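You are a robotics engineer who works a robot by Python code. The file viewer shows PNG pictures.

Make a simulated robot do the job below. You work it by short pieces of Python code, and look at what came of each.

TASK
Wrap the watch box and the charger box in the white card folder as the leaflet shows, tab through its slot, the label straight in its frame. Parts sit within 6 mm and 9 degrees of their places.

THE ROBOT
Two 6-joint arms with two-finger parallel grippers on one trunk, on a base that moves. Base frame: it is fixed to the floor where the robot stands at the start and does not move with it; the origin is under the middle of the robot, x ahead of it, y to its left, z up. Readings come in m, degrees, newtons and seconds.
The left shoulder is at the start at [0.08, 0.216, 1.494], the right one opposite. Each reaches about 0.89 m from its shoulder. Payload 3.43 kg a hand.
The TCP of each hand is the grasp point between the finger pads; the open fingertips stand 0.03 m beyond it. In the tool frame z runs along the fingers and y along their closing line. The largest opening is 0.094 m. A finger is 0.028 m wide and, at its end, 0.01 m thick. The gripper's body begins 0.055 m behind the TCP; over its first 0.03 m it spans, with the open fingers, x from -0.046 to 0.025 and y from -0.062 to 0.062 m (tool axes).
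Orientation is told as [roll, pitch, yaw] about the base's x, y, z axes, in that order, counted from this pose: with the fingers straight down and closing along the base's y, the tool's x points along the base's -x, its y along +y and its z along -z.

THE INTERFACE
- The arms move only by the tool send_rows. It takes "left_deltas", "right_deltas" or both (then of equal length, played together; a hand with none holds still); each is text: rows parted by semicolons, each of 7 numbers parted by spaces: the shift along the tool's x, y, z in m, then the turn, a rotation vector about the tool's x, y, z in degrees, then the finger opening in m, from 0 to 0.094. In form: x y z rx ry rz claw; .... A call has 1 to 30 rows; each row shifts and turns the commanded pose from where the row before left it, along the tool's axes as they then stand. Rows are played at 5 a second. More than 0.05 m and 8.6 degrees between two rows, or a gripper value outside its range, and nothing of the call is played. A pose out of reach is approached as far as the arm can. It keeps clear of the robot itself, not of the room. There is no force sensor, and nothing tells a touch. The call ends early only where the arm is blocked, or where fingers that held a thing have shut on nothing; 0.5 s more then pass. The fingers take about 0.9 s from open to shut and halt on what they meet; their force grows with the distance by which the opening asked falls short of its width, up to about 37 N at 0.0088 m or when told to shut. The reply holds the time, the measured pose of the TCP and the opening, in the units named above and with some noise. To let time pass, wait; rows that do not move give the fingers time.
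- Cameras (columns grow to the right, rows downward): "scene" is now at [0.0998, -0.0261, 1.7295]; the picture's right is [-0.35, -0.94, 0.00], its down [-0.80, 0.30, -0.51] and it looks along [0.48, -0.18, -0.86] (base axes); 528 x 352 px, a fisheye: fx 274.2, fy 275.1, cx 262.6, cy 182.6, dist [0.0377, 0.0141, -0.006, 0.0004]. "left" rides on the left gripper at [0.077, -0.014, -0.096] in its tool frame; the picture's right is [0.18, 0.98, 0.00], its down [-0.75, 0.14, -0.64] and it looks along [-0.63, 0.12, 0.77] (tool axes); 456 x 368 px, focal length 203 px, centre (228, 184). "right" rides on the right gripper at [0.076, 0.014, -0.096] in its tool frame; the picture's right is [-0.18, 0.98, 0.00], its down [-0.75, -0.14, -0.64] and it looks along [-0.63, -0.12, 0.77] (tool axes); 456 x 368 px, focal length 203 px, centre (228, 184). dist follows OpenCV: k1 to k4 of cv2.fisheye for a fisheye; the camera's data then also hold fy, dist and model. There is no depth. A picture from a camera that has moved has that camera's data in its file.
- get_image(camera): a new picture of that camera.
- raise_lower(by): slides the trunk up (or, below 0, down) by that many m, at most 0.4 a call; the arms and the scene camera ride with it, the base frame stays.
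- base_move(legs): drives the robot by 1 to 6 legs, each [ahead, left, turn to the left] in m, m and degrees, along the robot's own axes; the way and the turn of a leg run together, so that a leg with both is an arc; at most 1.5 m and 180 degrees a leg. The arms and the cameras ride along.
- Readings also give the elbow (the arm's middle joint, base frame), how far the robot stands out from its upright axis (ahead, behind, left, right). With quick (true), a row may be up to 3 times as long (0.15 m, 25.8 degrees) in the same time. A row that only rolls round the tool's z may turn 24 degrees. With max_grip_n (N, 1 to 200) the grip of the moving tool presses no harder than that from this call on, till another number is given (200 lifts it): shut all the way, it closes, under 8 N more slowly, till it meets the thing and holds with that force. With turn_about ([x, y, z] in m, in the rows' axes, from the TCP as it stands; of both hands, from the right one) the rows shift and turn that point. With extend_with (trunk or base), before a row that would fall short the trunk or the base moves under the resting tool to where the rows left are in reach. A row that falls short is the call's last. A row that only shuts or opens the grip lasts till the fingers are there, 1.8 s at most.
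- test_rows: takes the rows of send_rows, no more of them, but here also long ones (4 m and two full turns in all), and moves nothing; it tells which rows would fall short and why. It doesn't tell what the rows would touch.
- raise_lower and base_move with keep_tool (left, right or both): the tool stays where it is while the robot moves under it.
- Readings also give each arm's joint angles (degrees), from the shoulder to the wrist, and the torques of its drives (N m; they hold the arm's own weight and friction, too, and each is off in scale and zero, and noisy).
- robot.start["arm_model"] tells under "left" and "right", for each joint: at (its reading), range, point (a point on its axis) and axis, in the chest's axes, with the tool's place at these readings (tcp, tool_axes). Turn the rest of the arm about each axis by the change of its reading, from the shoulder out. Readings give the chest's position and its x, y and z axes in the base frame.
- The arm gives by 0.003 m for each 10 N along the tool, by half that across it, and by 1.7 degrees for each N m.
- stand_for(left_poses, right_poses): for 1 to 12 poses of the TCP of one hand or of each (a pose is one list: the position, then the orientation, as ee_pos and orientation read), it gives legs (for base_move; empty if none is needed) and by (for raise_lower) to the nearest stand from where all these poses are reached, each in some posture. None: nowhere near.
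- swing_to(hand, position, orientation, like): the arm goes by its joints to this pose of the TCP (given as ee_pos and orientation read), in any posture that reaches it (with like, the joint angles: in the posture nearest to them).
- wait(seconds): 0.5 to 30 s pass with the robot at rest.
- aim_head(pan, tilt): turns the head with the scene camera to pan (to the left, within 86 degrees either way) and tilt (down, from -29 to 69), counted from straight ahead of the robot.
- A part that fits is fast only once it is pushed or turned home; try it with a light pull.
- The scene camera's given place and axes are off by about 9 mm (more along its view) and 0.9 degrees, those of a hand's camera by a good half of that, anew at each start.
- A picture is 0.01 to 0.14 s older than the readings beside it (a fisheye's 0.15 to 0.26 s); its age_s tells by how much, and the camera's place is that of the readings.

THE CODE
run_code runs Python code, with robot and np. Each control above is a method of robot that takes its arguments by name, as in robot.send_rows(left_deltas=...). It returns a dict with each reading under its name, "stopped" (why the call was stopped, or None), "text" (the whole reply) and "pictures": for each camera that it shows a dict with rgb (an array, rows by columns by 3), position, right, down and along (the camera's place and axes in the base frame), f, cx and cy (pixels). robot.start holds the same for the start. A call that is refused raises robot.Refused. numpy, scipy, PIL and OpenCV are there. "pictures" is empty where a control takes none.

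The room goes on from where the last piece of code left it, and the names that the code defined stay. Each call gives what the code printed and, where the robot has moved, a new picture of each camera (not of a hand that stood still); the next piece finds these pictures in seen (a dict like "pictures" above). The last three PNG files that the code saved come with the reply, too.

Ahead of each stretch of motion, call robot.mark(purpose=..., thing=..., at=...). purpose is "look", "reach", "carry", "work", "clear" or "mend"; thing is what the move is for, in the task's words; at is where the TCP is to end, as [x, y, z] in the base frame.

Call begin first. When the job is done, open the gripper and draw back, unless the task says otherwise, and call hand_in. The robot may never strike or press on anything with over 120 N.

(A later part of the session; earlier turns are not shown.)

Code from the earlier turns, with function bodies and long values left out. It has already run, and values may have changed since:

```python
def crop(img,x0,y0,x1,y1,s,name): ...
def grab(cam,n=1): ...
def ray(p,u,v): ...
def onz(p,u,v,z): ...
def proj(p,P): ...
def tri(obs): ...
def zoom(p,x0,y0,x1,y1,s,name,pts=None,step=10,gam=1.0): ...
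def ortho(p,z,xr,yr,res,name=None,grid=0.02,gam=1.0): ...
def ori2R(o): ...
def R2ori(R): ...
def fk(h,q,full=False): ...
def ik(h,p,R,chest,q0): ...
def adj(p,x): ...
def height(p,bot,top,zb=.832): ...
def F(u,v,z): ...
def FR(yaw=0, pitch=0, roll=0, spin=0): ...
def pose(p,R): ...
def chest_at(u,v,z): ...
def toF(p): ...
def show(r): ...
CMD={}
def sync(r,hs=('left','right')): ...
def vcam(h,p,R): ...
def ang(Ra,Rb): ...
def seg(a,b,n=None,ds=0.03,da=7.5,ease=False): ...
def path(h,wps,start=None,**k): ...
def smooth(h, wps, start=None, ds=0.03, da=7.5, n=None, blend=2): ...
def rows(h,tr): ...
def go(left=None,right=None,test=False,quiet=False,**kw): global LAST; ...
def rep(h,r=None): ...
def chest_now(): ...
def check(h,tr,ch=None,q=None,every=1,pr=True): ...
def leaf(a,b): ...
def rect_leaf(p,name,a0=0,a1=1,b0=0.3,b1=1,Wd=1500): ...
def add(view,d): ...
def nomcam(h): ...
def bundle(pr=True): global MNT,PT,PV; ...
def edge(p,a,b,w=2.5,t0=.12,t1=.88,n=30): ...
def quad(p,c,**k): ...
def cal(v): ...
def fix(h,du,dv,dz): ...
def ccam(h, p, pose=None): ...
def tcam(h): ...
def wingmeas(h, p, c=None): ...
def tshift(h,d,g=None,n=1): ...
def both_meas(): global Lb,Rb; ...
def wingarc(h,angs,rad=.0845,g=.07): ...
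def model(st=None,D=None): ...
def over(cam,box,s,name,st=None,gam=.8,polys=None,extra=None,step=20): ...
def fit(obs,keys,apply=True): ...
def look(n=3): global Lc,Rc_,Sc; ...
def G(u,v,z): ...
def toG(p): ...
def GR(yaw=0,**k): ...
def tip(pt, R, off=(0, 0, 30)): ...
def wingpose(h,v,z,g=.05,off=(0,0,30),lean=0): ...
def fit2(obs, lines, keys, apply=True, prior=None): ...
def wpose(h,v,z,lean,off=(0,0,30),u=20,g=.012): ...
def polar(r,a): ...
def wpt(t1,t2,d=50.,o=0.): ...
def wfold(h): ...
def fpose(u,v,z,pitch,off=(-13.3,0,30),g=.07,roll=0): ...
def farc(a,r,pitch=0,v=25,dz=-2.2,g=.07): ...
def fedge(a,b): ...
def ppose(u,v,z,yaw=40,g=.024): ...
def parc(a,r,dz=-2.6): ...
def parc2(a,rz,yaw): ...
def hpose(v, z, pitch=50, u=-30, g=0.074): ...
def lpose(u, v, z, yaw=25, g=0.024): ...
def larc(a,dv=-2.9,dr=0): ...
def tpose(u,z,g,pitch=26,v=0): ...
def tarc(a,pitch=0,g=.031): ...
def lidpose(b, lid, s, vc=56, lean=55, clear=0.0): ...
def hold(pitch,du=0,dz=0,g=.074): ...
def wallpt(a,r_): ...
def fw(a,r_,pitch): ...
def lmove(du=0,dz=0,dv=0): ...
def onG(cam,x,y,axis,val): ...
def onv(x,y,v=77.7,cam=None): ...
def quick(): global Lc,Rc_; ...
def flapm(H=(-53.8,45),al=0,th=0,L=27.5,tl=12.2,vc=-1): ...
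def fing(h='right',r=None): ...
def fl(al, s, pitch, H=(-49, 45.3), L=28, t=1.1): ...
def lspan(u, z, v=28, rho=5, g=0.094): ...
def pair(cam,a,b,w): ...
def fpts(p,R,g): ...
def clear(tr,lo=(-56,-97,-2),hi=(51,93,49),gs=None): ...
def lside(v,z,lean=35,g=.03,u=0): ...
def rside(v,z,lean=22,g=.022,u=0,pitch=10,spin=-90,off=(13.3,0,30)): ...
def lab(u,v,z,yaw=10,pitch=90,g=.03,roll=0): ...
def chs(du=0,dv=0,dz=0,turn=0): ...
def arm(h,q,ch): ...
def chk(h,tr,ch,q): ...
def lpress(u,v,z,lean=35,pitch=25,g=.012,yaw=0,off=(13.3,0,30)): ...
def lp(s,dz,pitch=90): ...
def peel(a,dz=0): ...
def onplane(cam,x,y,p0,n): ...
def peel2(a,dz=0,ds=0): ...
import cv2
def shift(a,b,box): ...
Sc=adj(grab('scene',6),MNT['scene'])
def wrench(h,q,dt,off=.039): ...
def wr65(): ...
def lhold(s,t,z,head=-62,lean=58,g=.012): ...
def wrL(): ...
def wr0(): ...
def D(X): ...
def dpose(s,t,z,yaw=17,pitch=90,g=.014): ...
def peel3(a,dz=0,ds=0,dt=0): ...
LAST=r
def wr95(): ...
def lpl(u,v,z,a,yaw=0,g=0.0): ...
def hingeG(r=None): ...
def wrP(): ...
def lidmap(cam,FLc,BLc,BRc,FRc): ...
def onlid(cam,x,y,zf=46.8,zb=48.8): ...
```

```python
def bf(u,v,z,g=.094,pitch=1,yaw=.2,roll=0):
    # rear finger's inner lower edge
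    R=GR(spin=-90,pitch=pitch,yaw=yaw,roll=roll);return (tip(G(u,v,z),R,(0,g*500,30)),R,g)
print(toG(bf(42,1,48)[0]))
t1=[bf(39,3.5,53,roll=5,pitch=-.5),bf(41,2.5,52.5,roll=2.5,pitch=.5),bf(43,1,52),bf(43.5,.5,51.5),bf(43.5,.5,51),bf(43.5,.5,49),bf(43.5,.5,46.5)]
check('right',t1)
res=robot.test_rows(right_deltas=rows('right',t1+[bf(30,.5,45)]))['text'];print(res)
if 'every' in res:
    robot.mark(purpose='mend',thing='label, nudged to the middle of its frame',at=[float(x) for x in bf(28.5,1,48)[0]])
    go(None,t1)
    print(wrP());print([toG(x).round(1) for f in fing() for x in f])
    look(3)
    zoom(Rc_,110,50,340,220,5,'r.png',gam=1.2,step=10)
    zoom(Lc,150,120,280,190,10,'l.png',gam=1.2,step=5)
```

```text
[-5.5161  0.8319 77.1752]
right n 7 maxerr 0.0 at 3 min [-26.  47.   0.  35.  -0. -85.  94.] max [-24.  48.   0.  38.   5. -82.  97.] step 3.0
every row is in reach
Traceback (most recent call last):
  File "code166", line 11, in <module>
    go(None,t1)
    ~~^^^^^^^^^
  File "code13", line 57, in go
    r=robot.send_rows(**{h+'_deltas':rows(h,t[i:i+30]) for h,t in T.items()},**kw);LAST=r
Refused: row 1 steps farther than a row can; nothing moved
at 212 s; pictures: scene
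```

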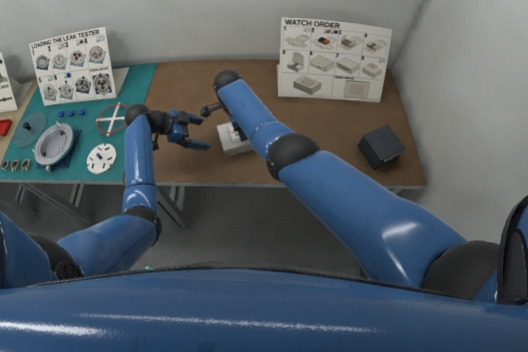

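```python
t1=[bf(39,3.5,53,roll=-5,pitch=-.5),bf(41,2.5,52.5,roll=-2.5,pitch=.5),bf(43,1,52),bf(43.5,.5,51.5),bf(43.5,.5,51),bf(43.5,.5,49),bf(43.5,.5,46.5)]
print(ang(CMD['right'][1],t1[0][1]),np.linalg.norm(CMD['right'][0]-t1[0][0]))
go(None,t1)
print(wrP());print([toG(x).round(1) for f in fing() for x in f])
look(3)
zoom(Rc_,110,50,340,220,5,'r.png',gam=1.2,step=10)
zoom(Lc,150,120,280,190,10,'l.png',gam=1.2,step=5)
```

```text
2.1821347389052854 0.0025080451798692133
t 214.1 rows 7
right F [0.0026 0.0003 0.8994] err mm [-2.3  0.9  2.7] ang 0.25 gap 0.094 q [-26.0, 46.9, 0.0, 37.4, -0.1, -83.2, 96.8] tq [0.38, 21.92, 0.32, 5.6, 0.17, 0.3, 0.04]
(array([ 2.2,  0.1, -3.8]), array([0.09, 0.03, 0.04]))
[array([ 41.8, -11.4,  49.4]), array([ 51.8, -11.4,  49.6]), array([51.7, 15.2, 49.6]), array([41.7, 15.2, 49.4]), array([-52.2, -11.5,  47.4]), array([-62.2, -11.6,  47.2]), array([-62.3,  15. ,  47.2]), array([-52.3,  15.1,  47.4])]
at 214 s; pictures: scene, right, r.png, l.png
```

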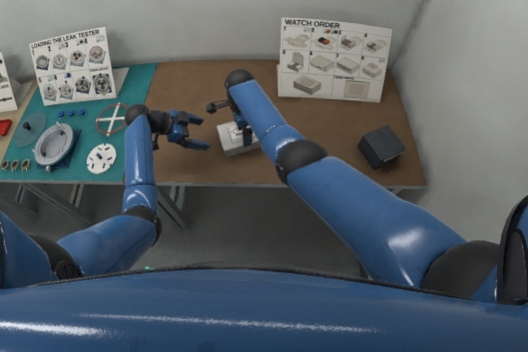

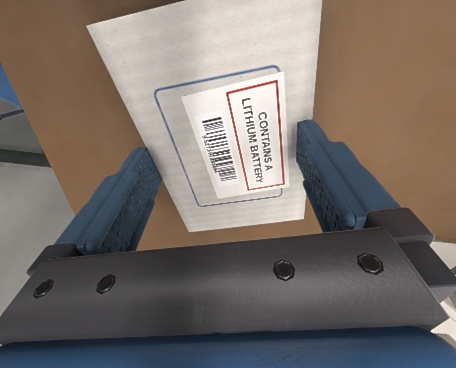

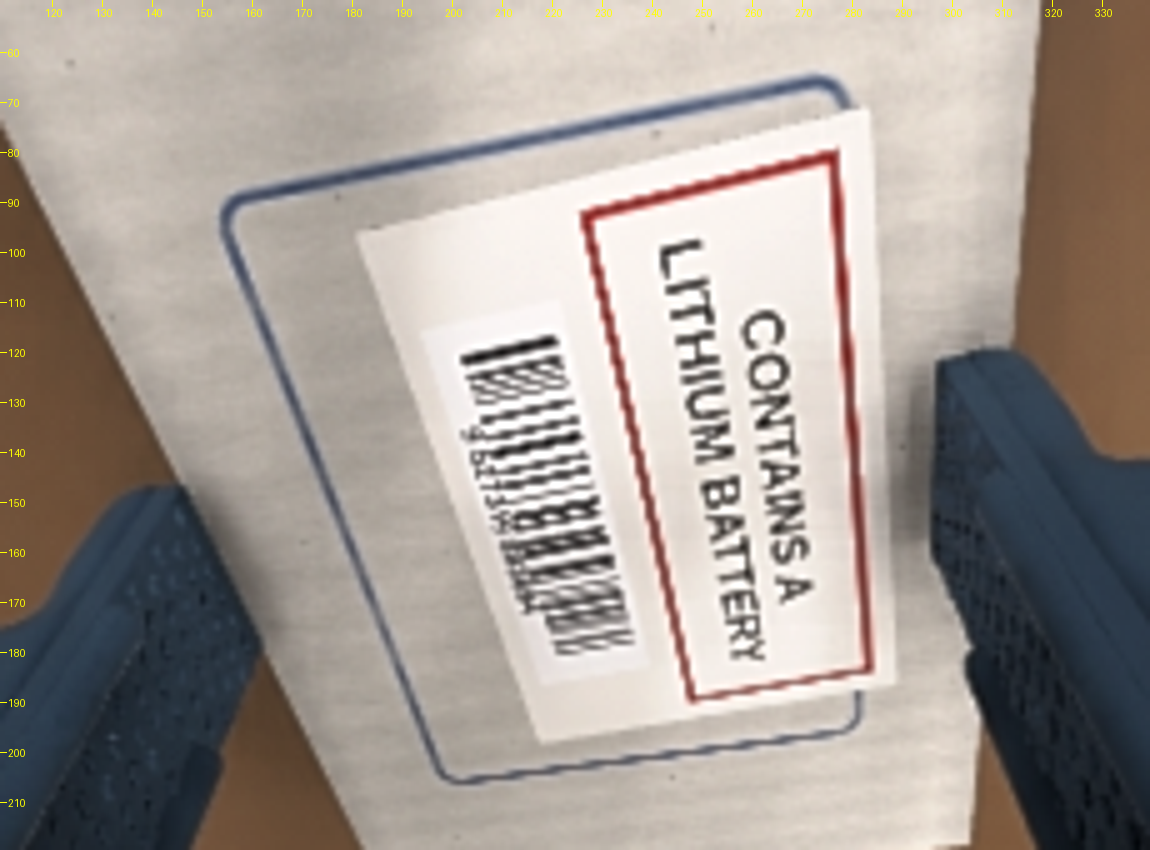

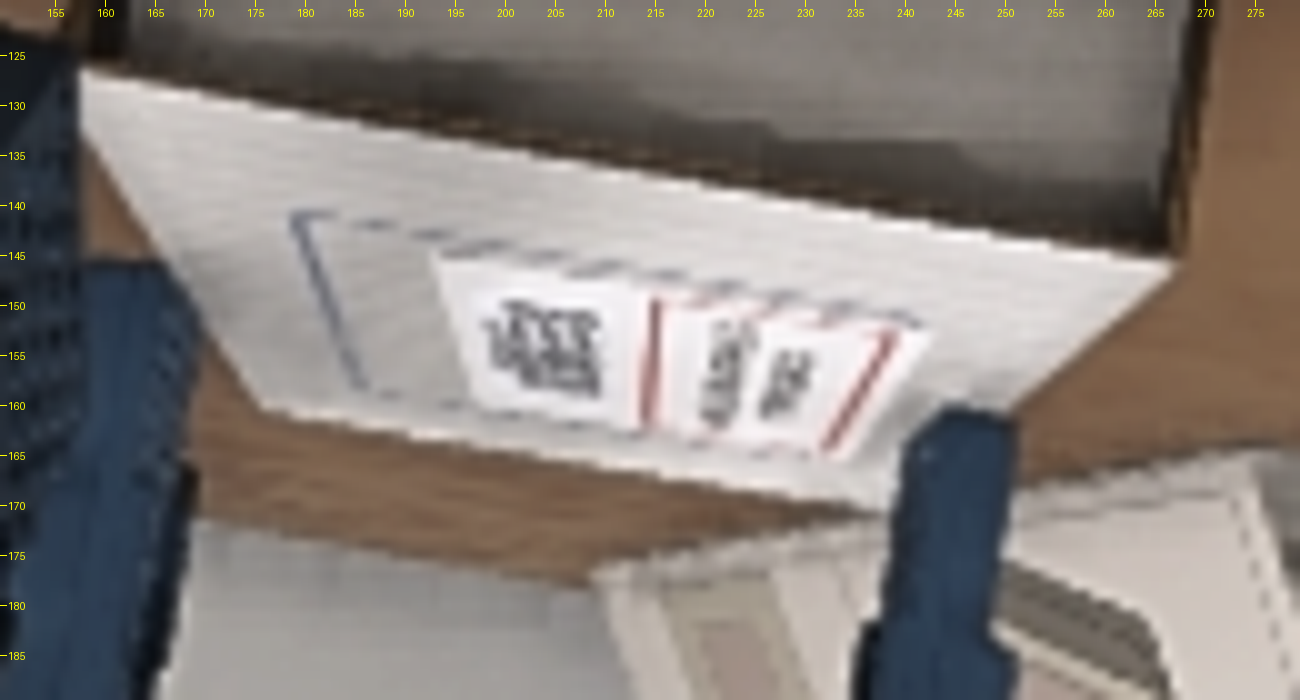

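```python
go(None,[bf(40.5,.5,46.5),bf(36.5,.5,46.4),bf(33,.5,46.3)])
print(wrP());print([toG(x).round(1) for f in fing() for x in f])
look(3)
zoom(Rc_,110,50,340,220,5,'r.png',gam=1.2,step=10)
zoom(Lc,150,120,280,190,10,'l.png',gam=1.2,step=5)
```

```text
t 215.0 rows 3
right F [-0.0074 -0.0035  0.8982] err mm [-2.4  0.4  1.7] ang 0.41 gap 0.094 q [-26.1, 43.2, 0.0, 44.4, -0.2, -86.1, 96.9] tq [0.47, 21.84, 0.42, 5.83, 0.14, -0.28, 0.13]
(array([-0.3, -0. , -1.3]), array([ 0.07,  0.02, -0.05]))
[array([ 31.2, -11.5,  48.4]), array([ 41.2, -11.5,  48.6]), array([41.1, 15.1, 48.6]), array([31.1, 15.1, 48.4]), array([-62.8, -12. ,  46.1]), array([-72.8, -12.1,  45.8]), array([-72.9,  14.5,  45.8]), array([-62.9,  14.6,  46.1])]
at 215 s; pictures: scene, right, r.png, l.png
```

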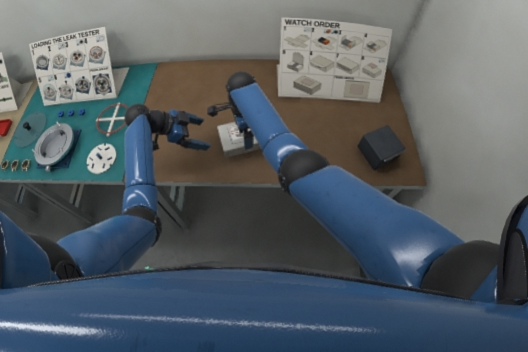

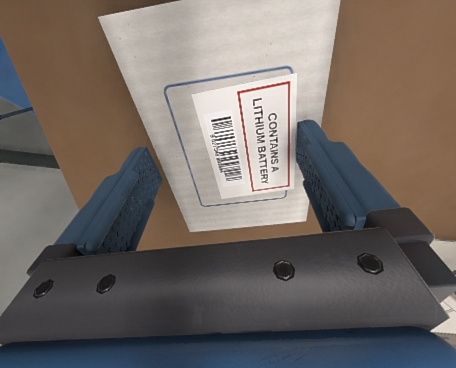

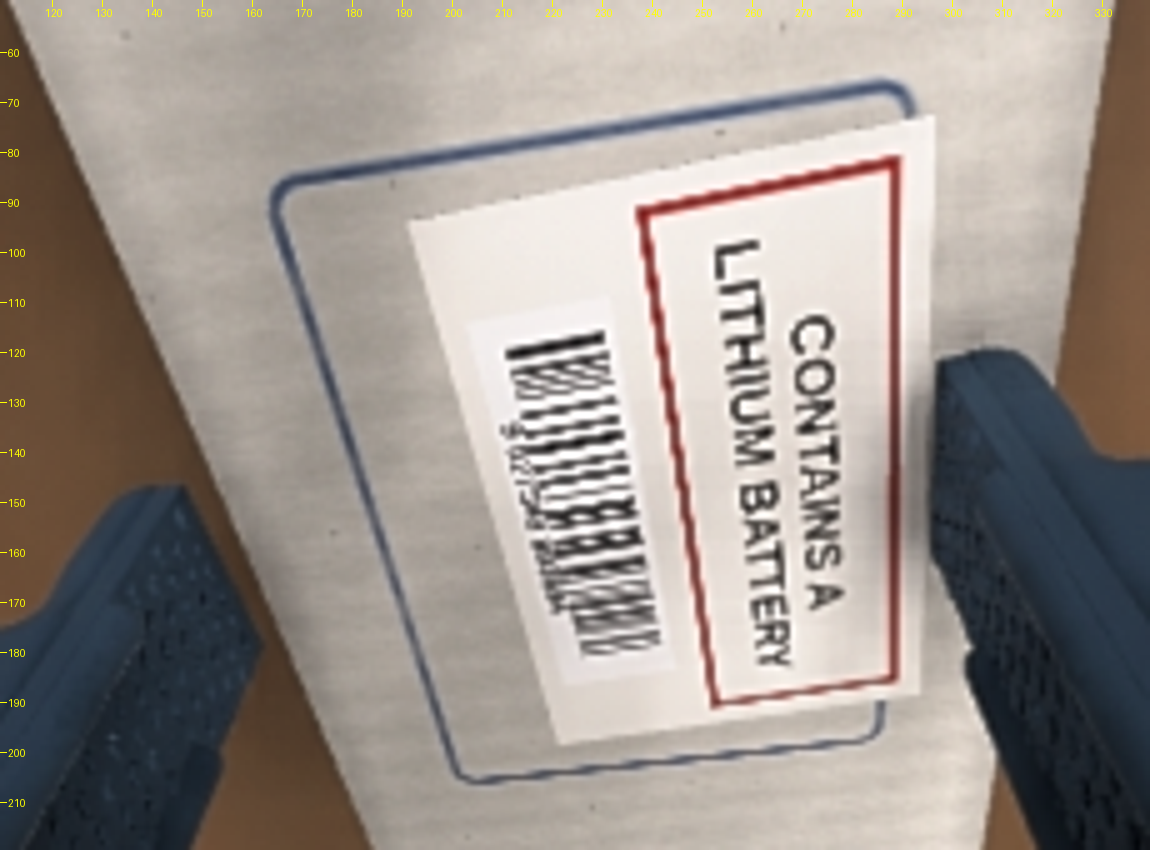

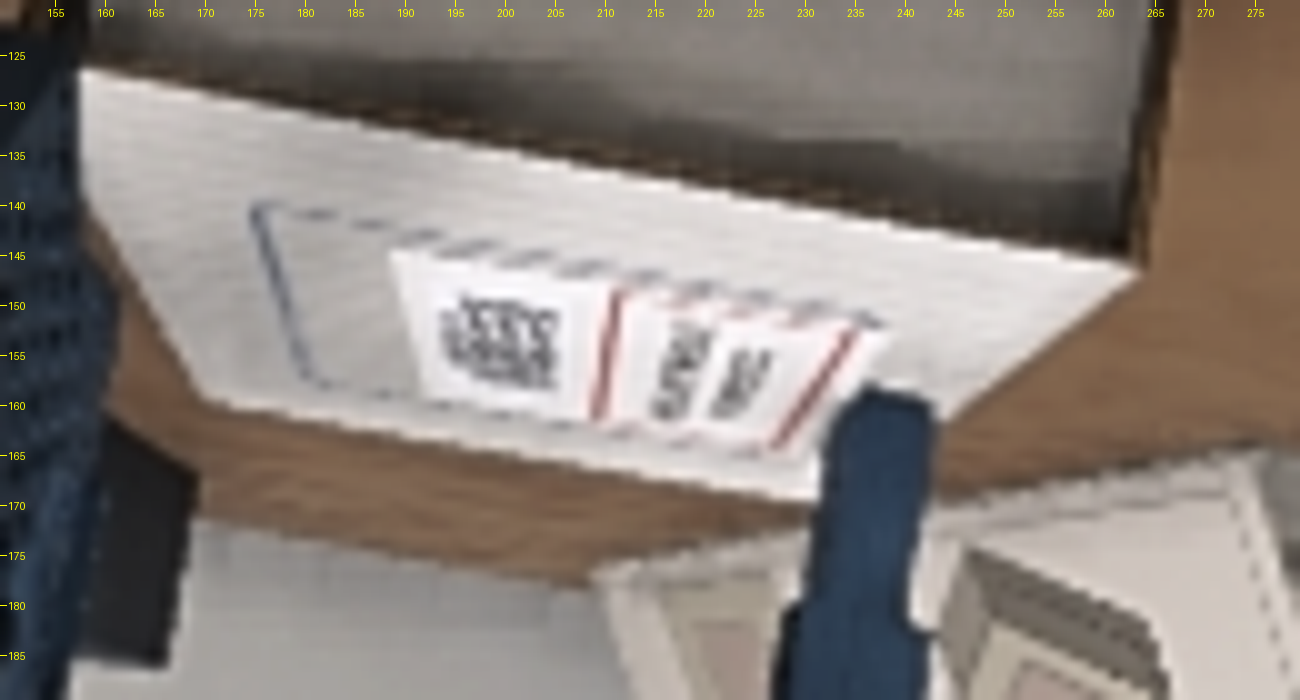

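```python
for nm,b in dict(FL=(191,93.7),BL=(296.3,72.3),FR=(221.3,198.5),BR=(293.2,188.3),fleft=(200,81),fleft2=(270,69.3),ffront=(172,115),ffront2=(196,188),fright=(235,202.6),fback=(285.5,193),fingB1=(296.5,122),fingB2=(295.5,160),fingF1=(146,147),fingF2=(162,179)).items(): print(nm,onlid(Rc_,*b,zf=47.3,zb=49.2))
print(onv(263.5,146.5,76),onv(157.3,126.3,78),onv(210,136.4,77))
zoom(Lc,140,70,285,175,9,'l.png',gam=.7,step=5)
```

```text
FL [-23.6  40.7]
BL [32.5 41. ]
FR [-23.3 -39.6]
BR [ 32.5 -38.8]
fleft [-17.   45.9]
fleft2 [19.3 44.8]
ffront [-38.   31.4]
ffront2 [-40.  -25.4]
fright [-13.4 -46.1]
fback [ 26.7 -42.6]
fingB1 [33.4 14. ]
fingB2 [ 33.5 -13.2]
fingF1 [-62.1  14.4]
fingF2 [-62.1 -12.6]
[48.5 48.8] [-49.8  47.6] [-2.8 48.3]
at 215 s; pictures: l.png
```

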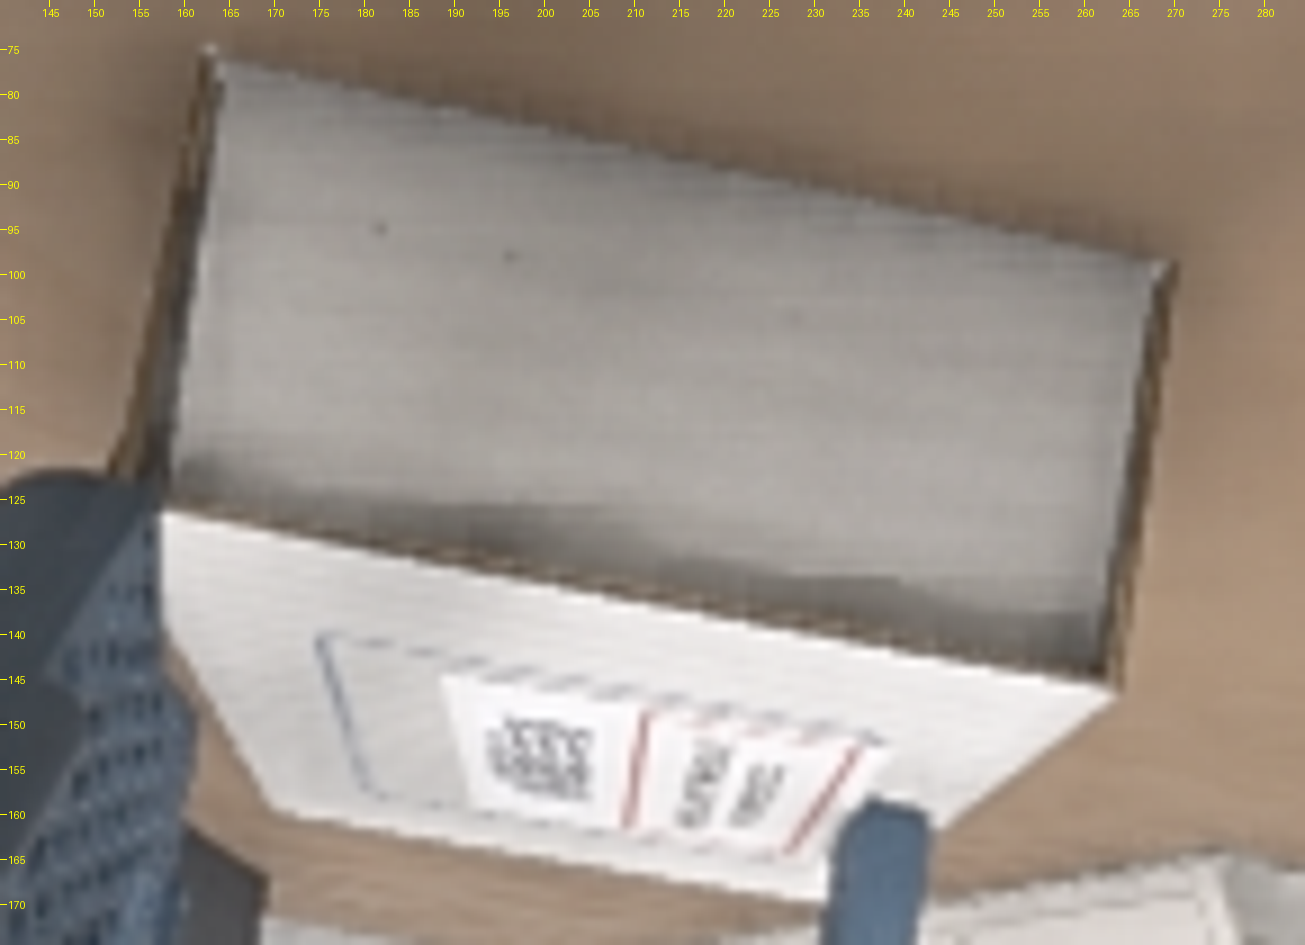

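```python
def cf(u,v,z,g,pitch=.5,yaw=.2,roll=0):
    R=GR(spin=-90,pitch=pitch,yaw=yaw,roll=roll);return (tip(G(u,v,z),R),R,g)
robot.mark(purpose='mend',thing='label, to peel it up by its edges',at=[float(x) for x in cf(4,0,48,.06)[0]])
go(None,[cf(-10,.4,49.5,.094),cf(0,.4,51.5,.094),cf(4.9,.4,51.5,.094),cf(4.9,.4,51.5,.065),cf(4.9,.4,50.5,.065),cf(4.9,.4,48,.065),cf(4.9,.4,45.3,.065)])
print(wrP());print([toG(x).round(1) for f in fing() for x in f])
look(3)
zoom(Rc_,140,50,340,220,6,'r.png',gam=1.2,step=10)
zoom(Lc,160,125,270,185,12,'l.png',gam=1.2,step=5)
```

```text
t 217.5 rows 7
right F [0.0109 0.0033 0.8987] err mm [-2.2  0.9  2.4] ang 0.22 gap 0.065 q [-25.7, 52.1, 0.0, 27.2, 0.2, -78.8, 96.4] tq [0.32, 23.01, 0.19, 5.42, 0.05, 0.08, 0.07]
(array([ 1.1,  0.1, -2.3]), array([0.01, 0.04, 0.01]))
[array([ 35.7, -11.1,  47.9]), array([ 45.7, -11.1,  48. ]), array([45.6, 15.5, 48. ]), array([35.6, 15.5, 48. ]), array([-29.3, -11.4,  47.4]), array([-39.3, -11.4,  47.4]), array([-39.4,  15.2,  47.5]), array([-29.4,  15.2,  47.5])]
at 217 s; pictures: scene, right, r.png, l.png
```

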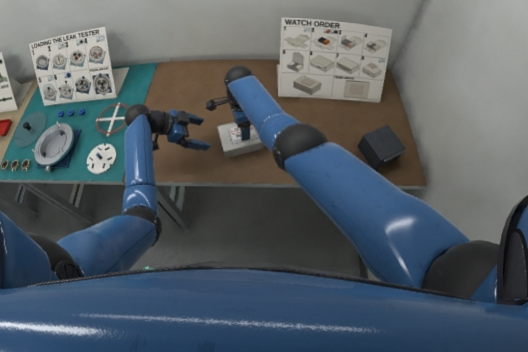

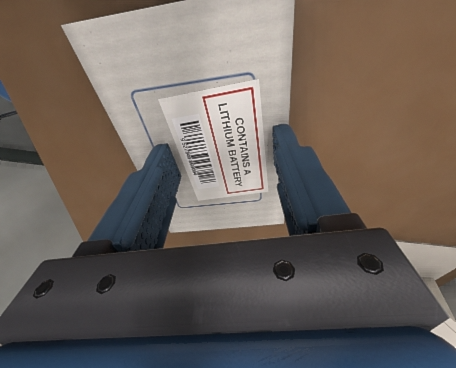

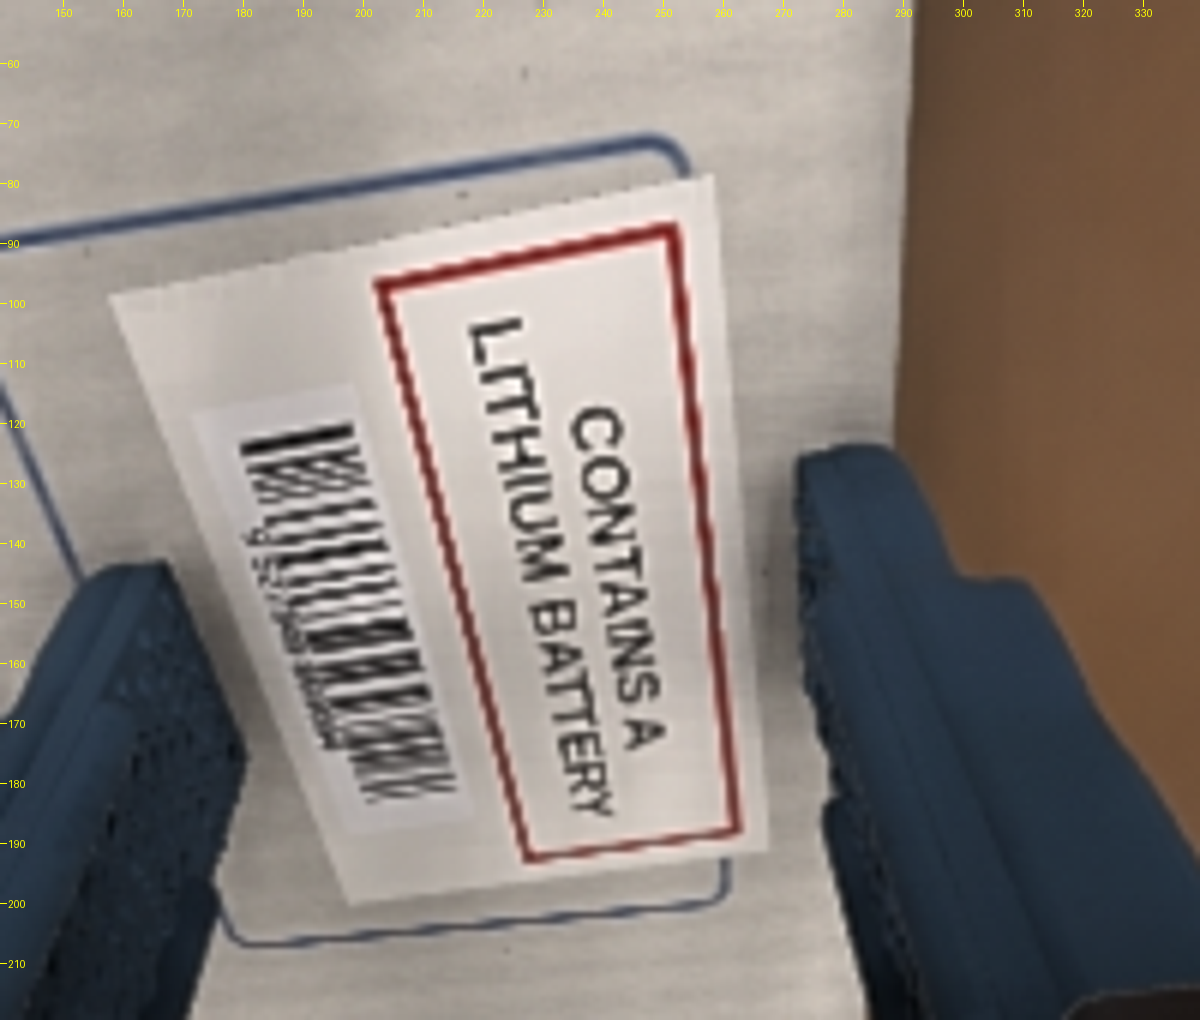

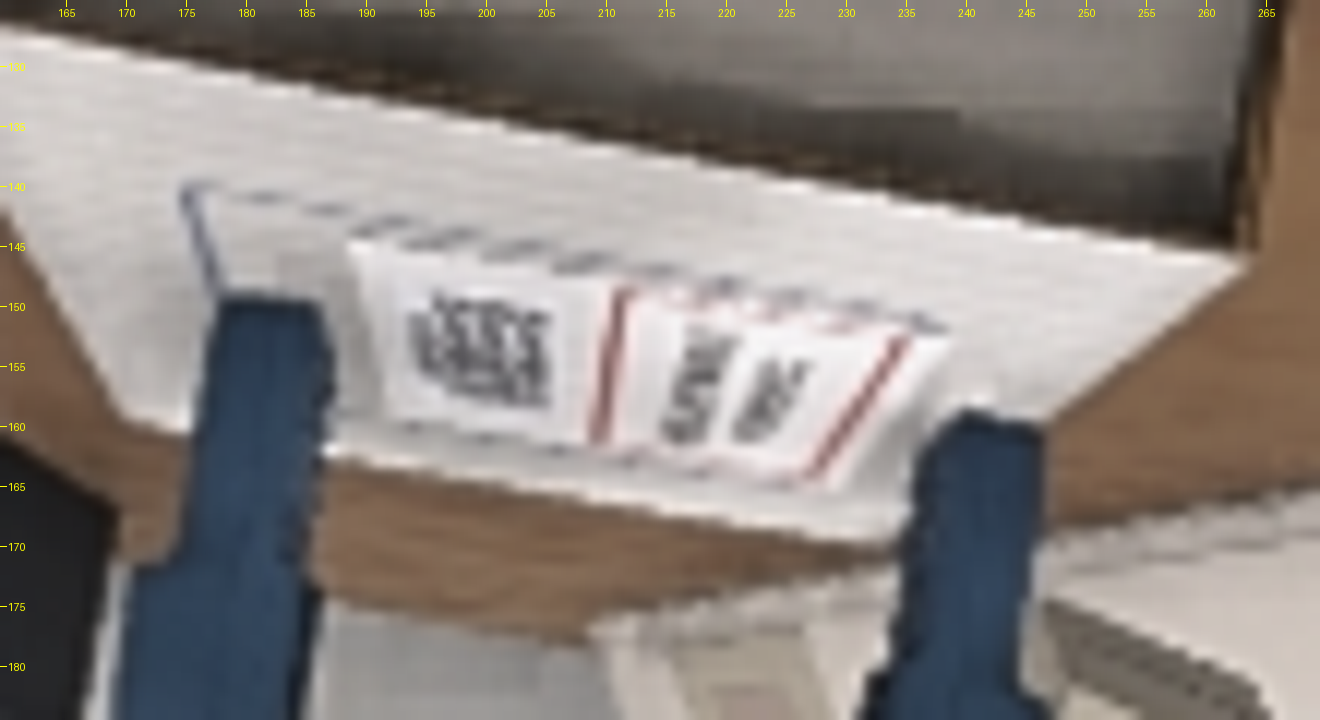

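```python
go(None,[cf(4.9,.4,45.3,.049)]*3,max_grip_n=6)
print(wrP());print([toG(x).round(1) for f in fing() for x in f])
look(2)
zoom(Rc_,140,50,340,220,6,'r.png',gam=1.2,step=10)
zoom(Lc,160,125,270,185,12,'l.png',gam=1.2,step=5)
```

```text
t 219.0 rows 3
right F [0.0104 0.0035 0.8986] err mm [-2.6  1.1  2.3] ang 0.24 gap 0.0557 q [-25.8, 52.0, 0.0, 27.3, -0.1, -78.9, 96.4] tq [0.41, 23.73, -0.05, 5.28, 0.2, 0.14, 0.05]
(array([ 1.4,  0.1, -2.2]), array([0.11, 0.06, 0.03]))
[array([ 30.7, -10.9,  47.8]), array([ 40.7, -10.8,  47.9]), array([40.5, 15.8, 47.8]), array([30.5, 15.7, 47.8]), array([-25. , -11.2,  47.4]), array([-35. , -11.3,  47.4]), array([-35.2,  15.3,  47.3]), array([-25.2,  15.4,  47.4])]
at 219 s; pictures: scene, right, r.png, l.png
```

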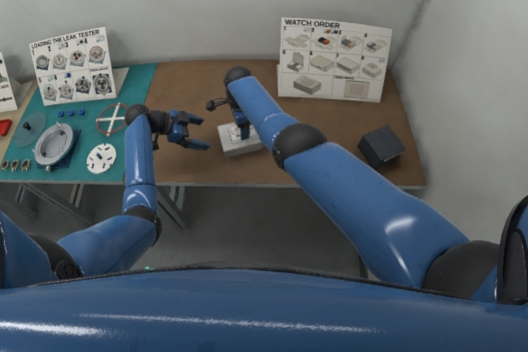

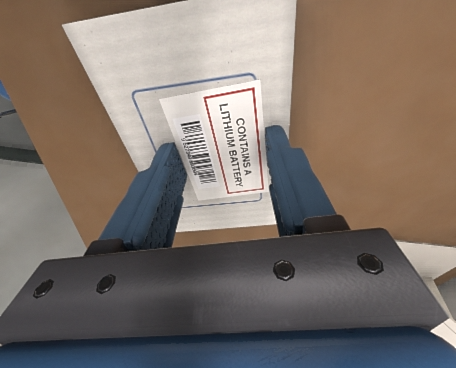

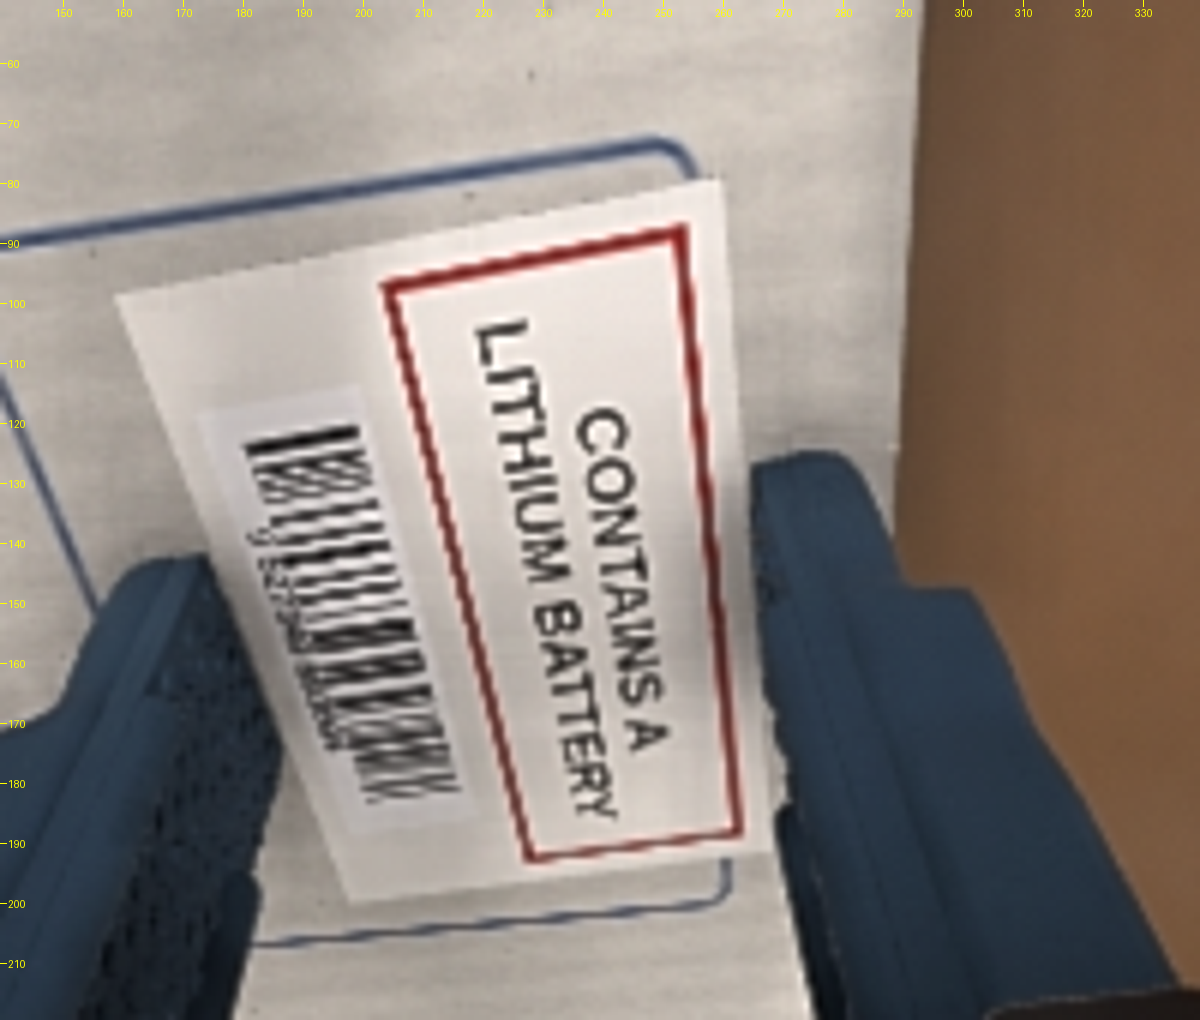

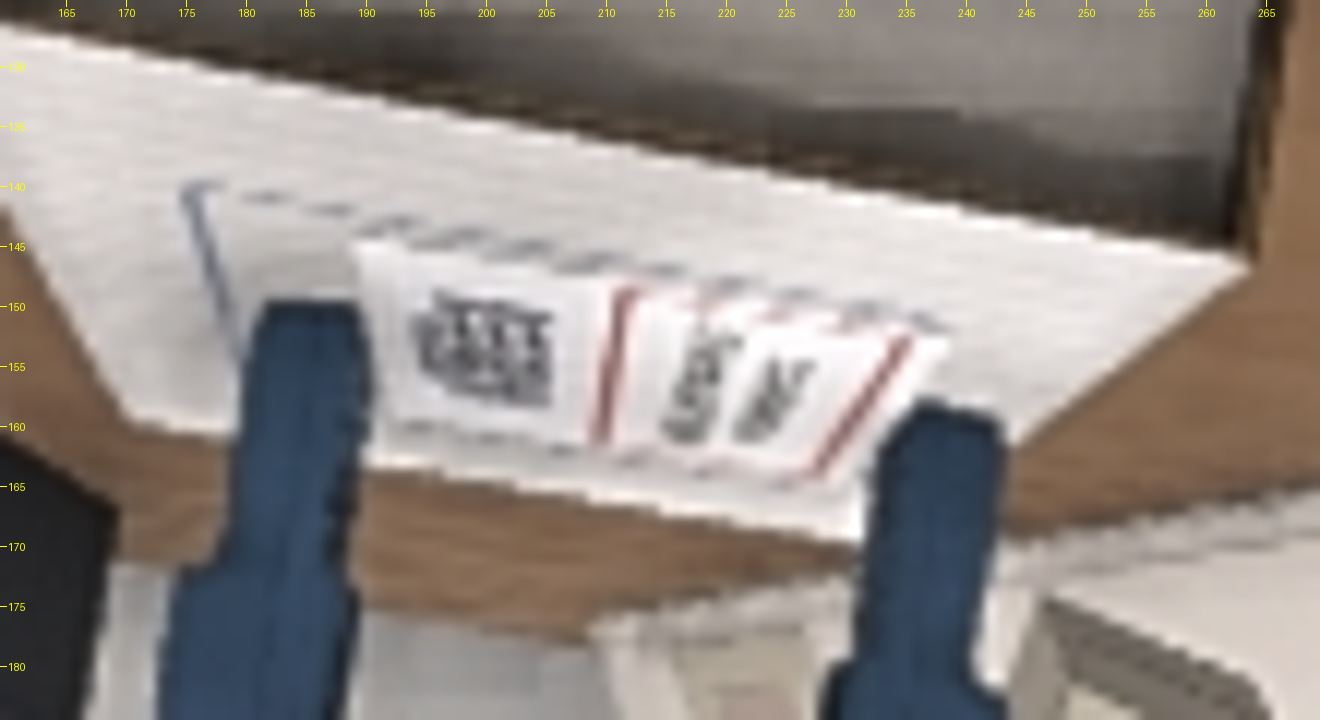

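```python
look(3)
zoom(Rc_,140,50,340,220,6,'a.png')
zoom(Lc,160,125,270,185,12,'b.png')
```

```text
at 219 s; pictures: a.png, b.png
```

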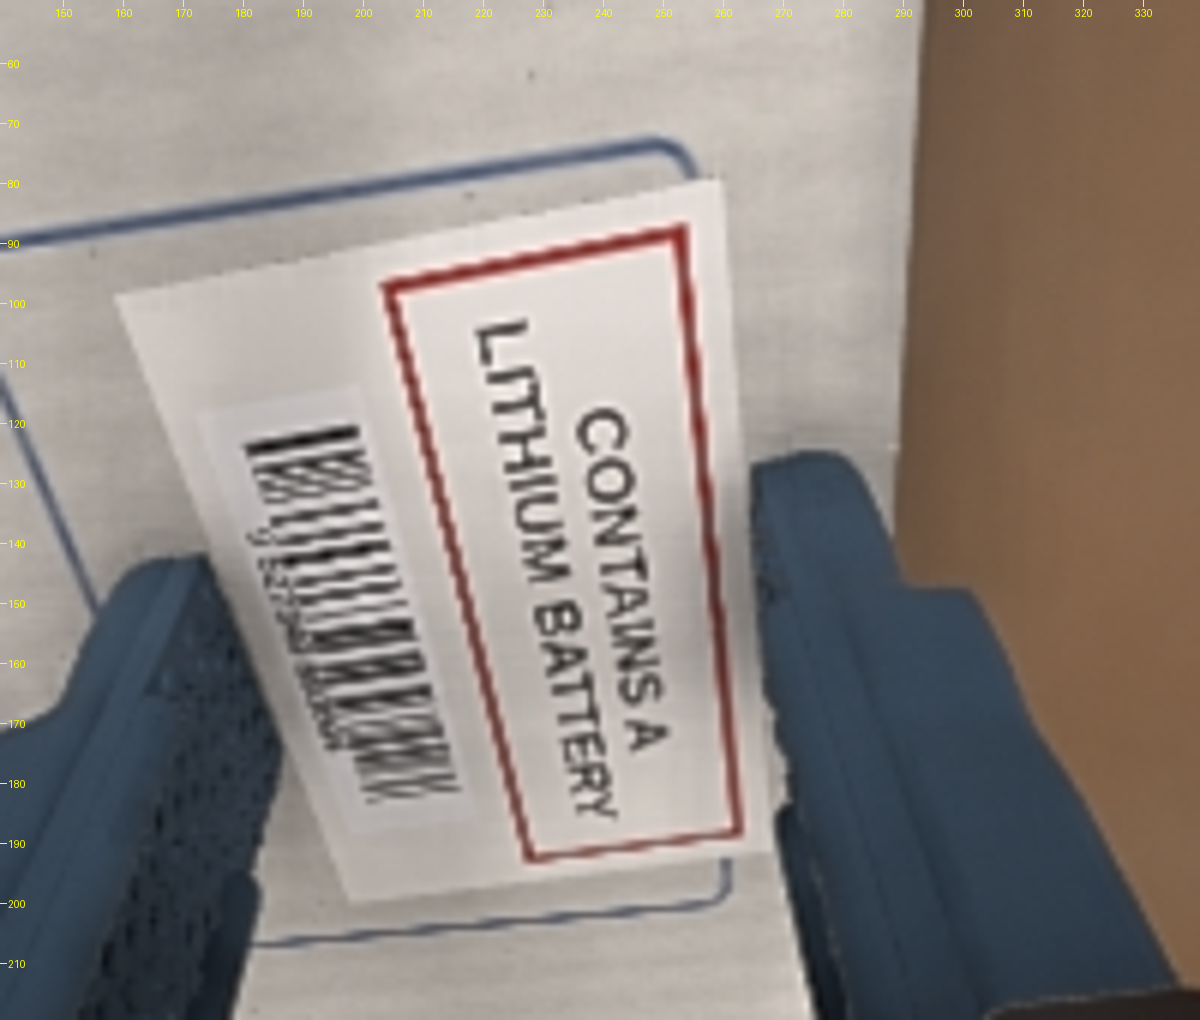

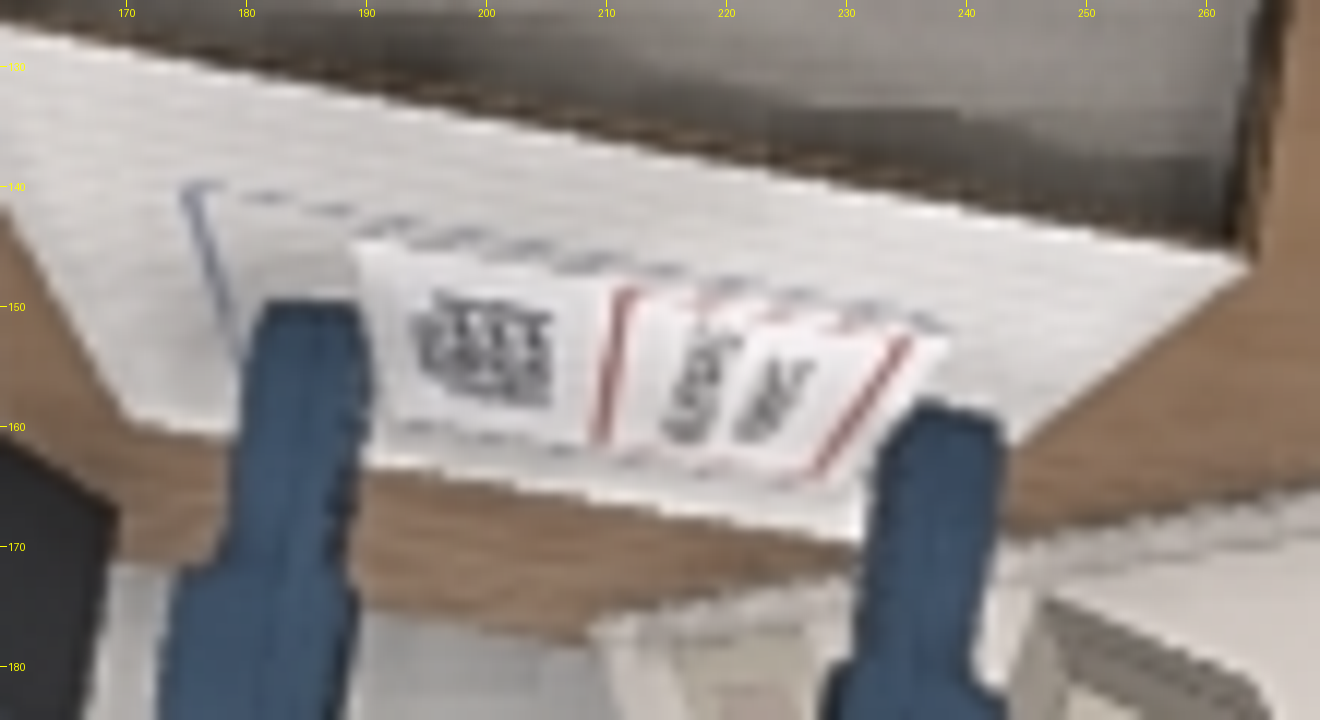

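```python
L0,R0,S0=Lc,Rc_,Sc
robot.mark(purpose='mend',thing='label',at=list(cf(4.9,.4,51,.049)[0]))
go(None,[cf(4.9,.4,z,.049) for z in (46.2,47.2,48.4,49.7,51)],max_grip_n=6)
print(wrP())
look(3)
zoom(Rc_,140,50,340,220,6,'a.png')
zoom(Lc,160,125,270,185,12,'b.png')
```

```text
STOPPED time: 220.9
left_ee_pos: [0.5607, 0.2024, 0.9146]
left_orientation: [0.0, -45.4, -58.4]
left_finger_gap: 0.094
left_joint angles: [13.7, 20.4, 0.0, 75.0, 45.2, -90.1, -82.7]
left_joint torques: [0.48, 15.42, -0.24, 7.88, 1.04, 0.13, 0.06]
left_elbow: [0.1984, 0.1823, 1.0675]
right_ee_pos: [0.629, 0.0756, 0.9022]
right_orientation: [0.4, 0.0, -58.1]
right_finger_gap: 0.0497
right_joint angles: [-25.9, 50.8, 0.0, 30.6, -0.1, -81.0, 96.9]
right_joint torques: [0.49, 23.83, 0.31, 6.57, 0.15, -0.03, 0.08]
right_elbow: [0.3885, -0.1187, 1.1948]
right joints allow a turn about the tool's z of: [70.0, -270.0]
trunk travel left (down, up): [-0.724, 0.116]
robot x, y, heading: [0.0269, -0.1171, 13.1]
stands out: [0.686, 0.411, 0.391, 0.367]
chest position: [0.025, -0.1163, 1.3929]
chest axes: [[0.9745, 0.2245, -0.0003], [-0.2245, 0.9745, -0.0001], [0.0003, 0.0002, 1.0]]
head pan, tilt: [0.0, 64.9]
stopped in row 5 (right hand): the held thing left the tool; the commanded pose is now the measured one
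t 220.9 rows 5
right F [0.0099 0.0029 0.9022] err mm [-3.2  0.5  0.2] ang 0.32 gap 0.0497 q [-25.9, 50.8, 0.0, 30.6, -0.1, -81.0, 96.9] tq [0.49, 23.83, 0.31, 6.57, 0.15, -0.03, 0.08]
(array([ 0.6, -0. ,  0.7]), array([ 0.09,  0.03, -0.  ]))
at 221 s; pictures: scene, right, a.png, b.png
```

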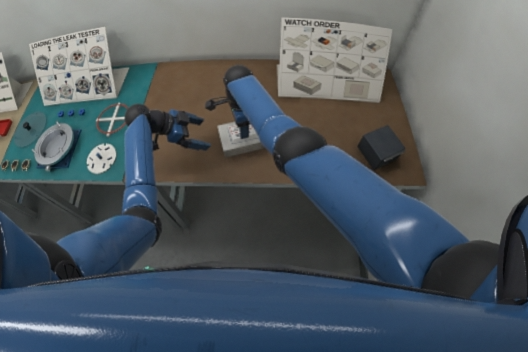

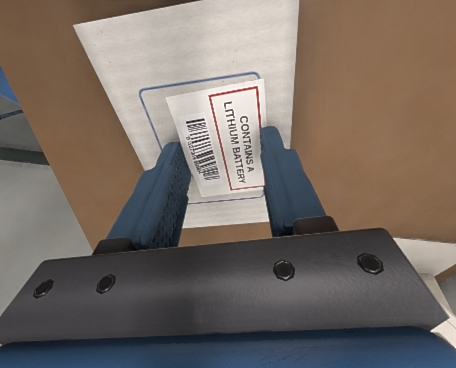

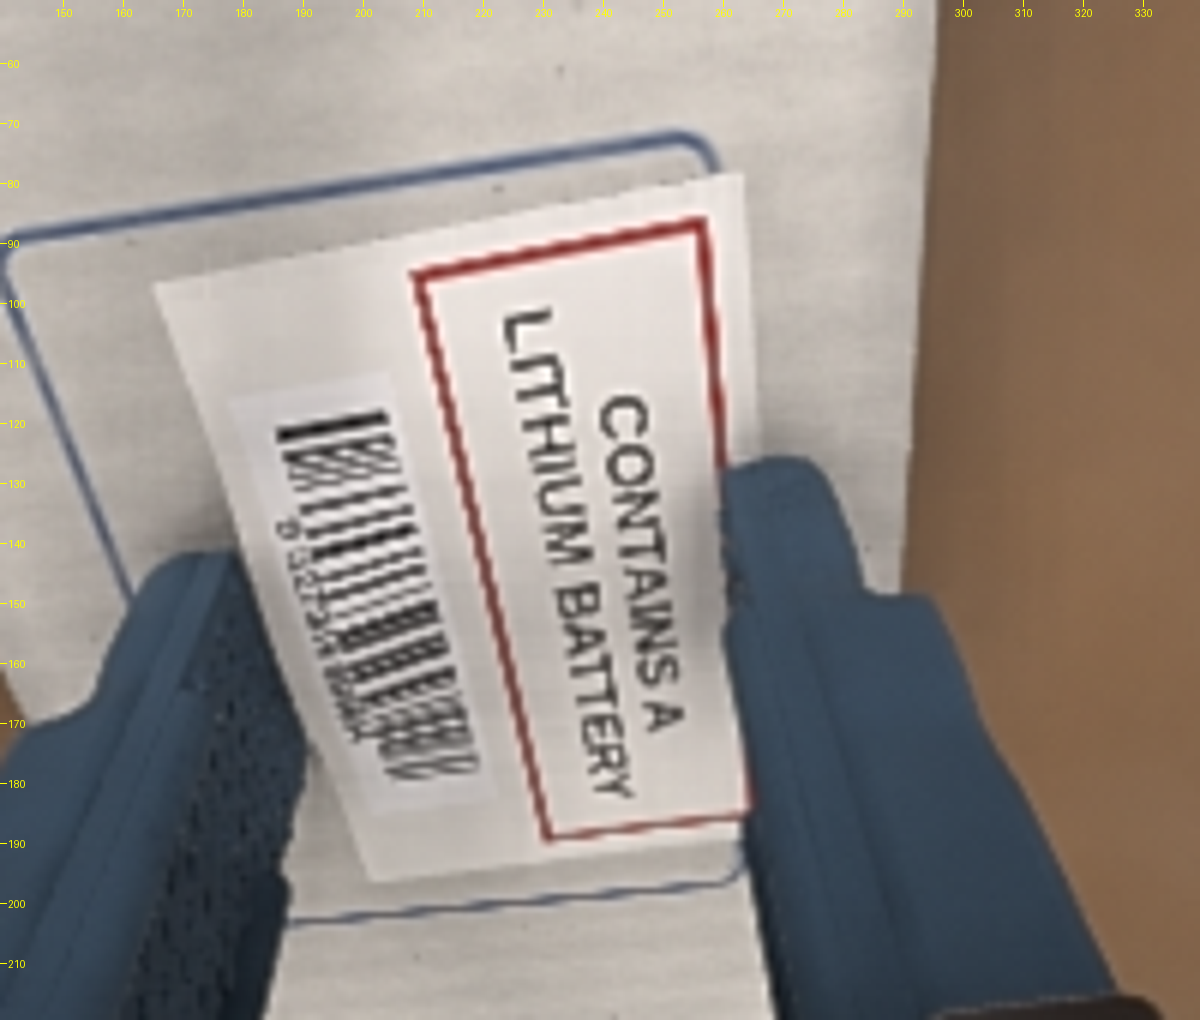

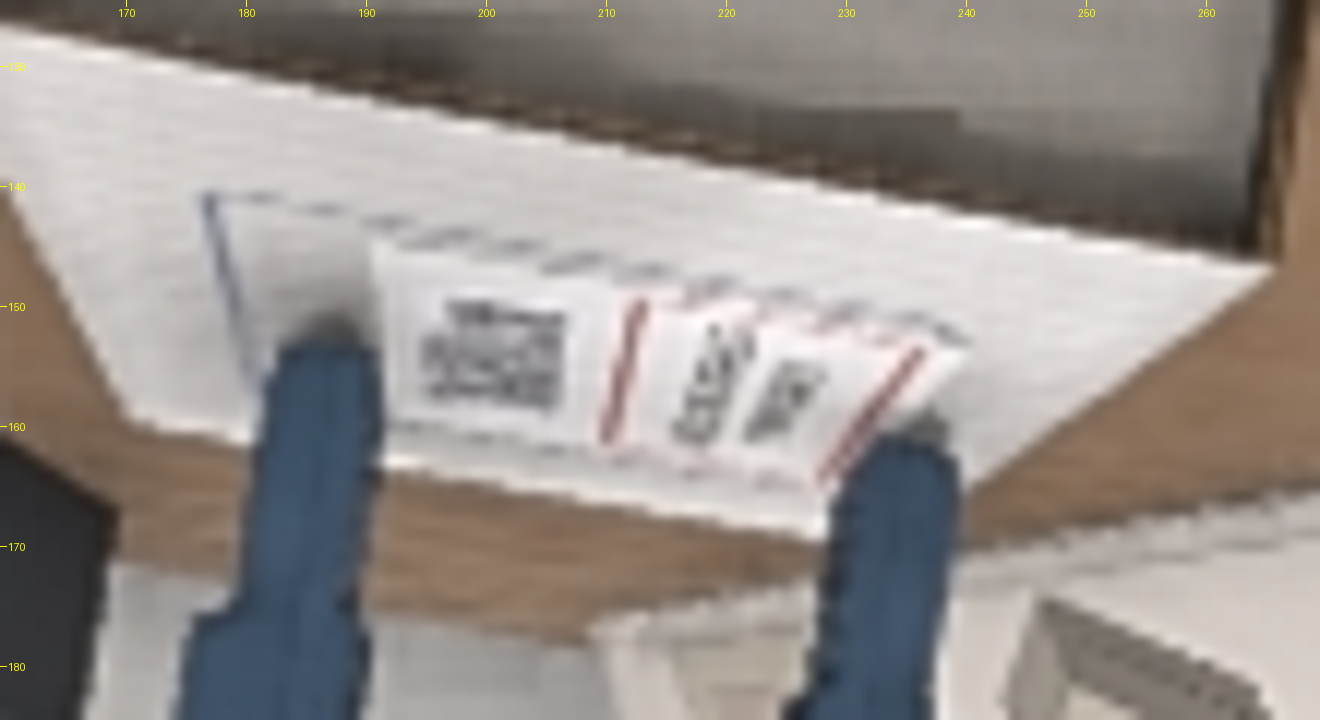

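```python
sync(LAST,('right',))
def px(X,Y,x0=140,y0=50,s=6): return (x0+X/s-.5,y0+Y/s-.5)
for n,p in dict(fl=(153,284),bl=(742,173),fr=(368,882)).items(): print(n,onlid(Rc_,*px(*p),zf=47.3,zb=49.2))
for n,p in dict(fl=(113,296),bl=(720,178),fr=(350,903),br=(772,852)).items(): print('before',n,onlid(R0,*px(*p),zf=46.3,zb=48.7))
print([[toG(q) for q in f] for f in fing('right')])
zoom(Lc,0,0,456,368,3,'a.png',step=20)
zoom(Rc_,0,0,456,368,3,'b.png',step=20)
zoom(Sc,130,0,420,200,4,'c.png',step=20)
```

```text
fl [-22.7  41.2]
bl [33.  40.6]
fr [-23.8 -38.2]
before fl [-23.2  41.3]
before bl [33.4 41.7]
before fr [-22.8 -39.2]
before br [ 33.7 -38.7]
[[array([ 26.8529, -11.4219,  51.3742]), array([ 36.8527, -11.4392,  51.444 ]), array([36.8989, 15.1607, 51.444 ]), array([26.8991, 15.1781, 51.3742])], [array([-22.8458, -11.3356,  51.0272]), array([-32.8455, -11.3183,  50.9574]), array([-32.7993,  15.2817,  50.9574]), array([-22.7996,  15.2643,  51.0272])]]
at 221 s; pictures: a.png, b.png, c.png
```

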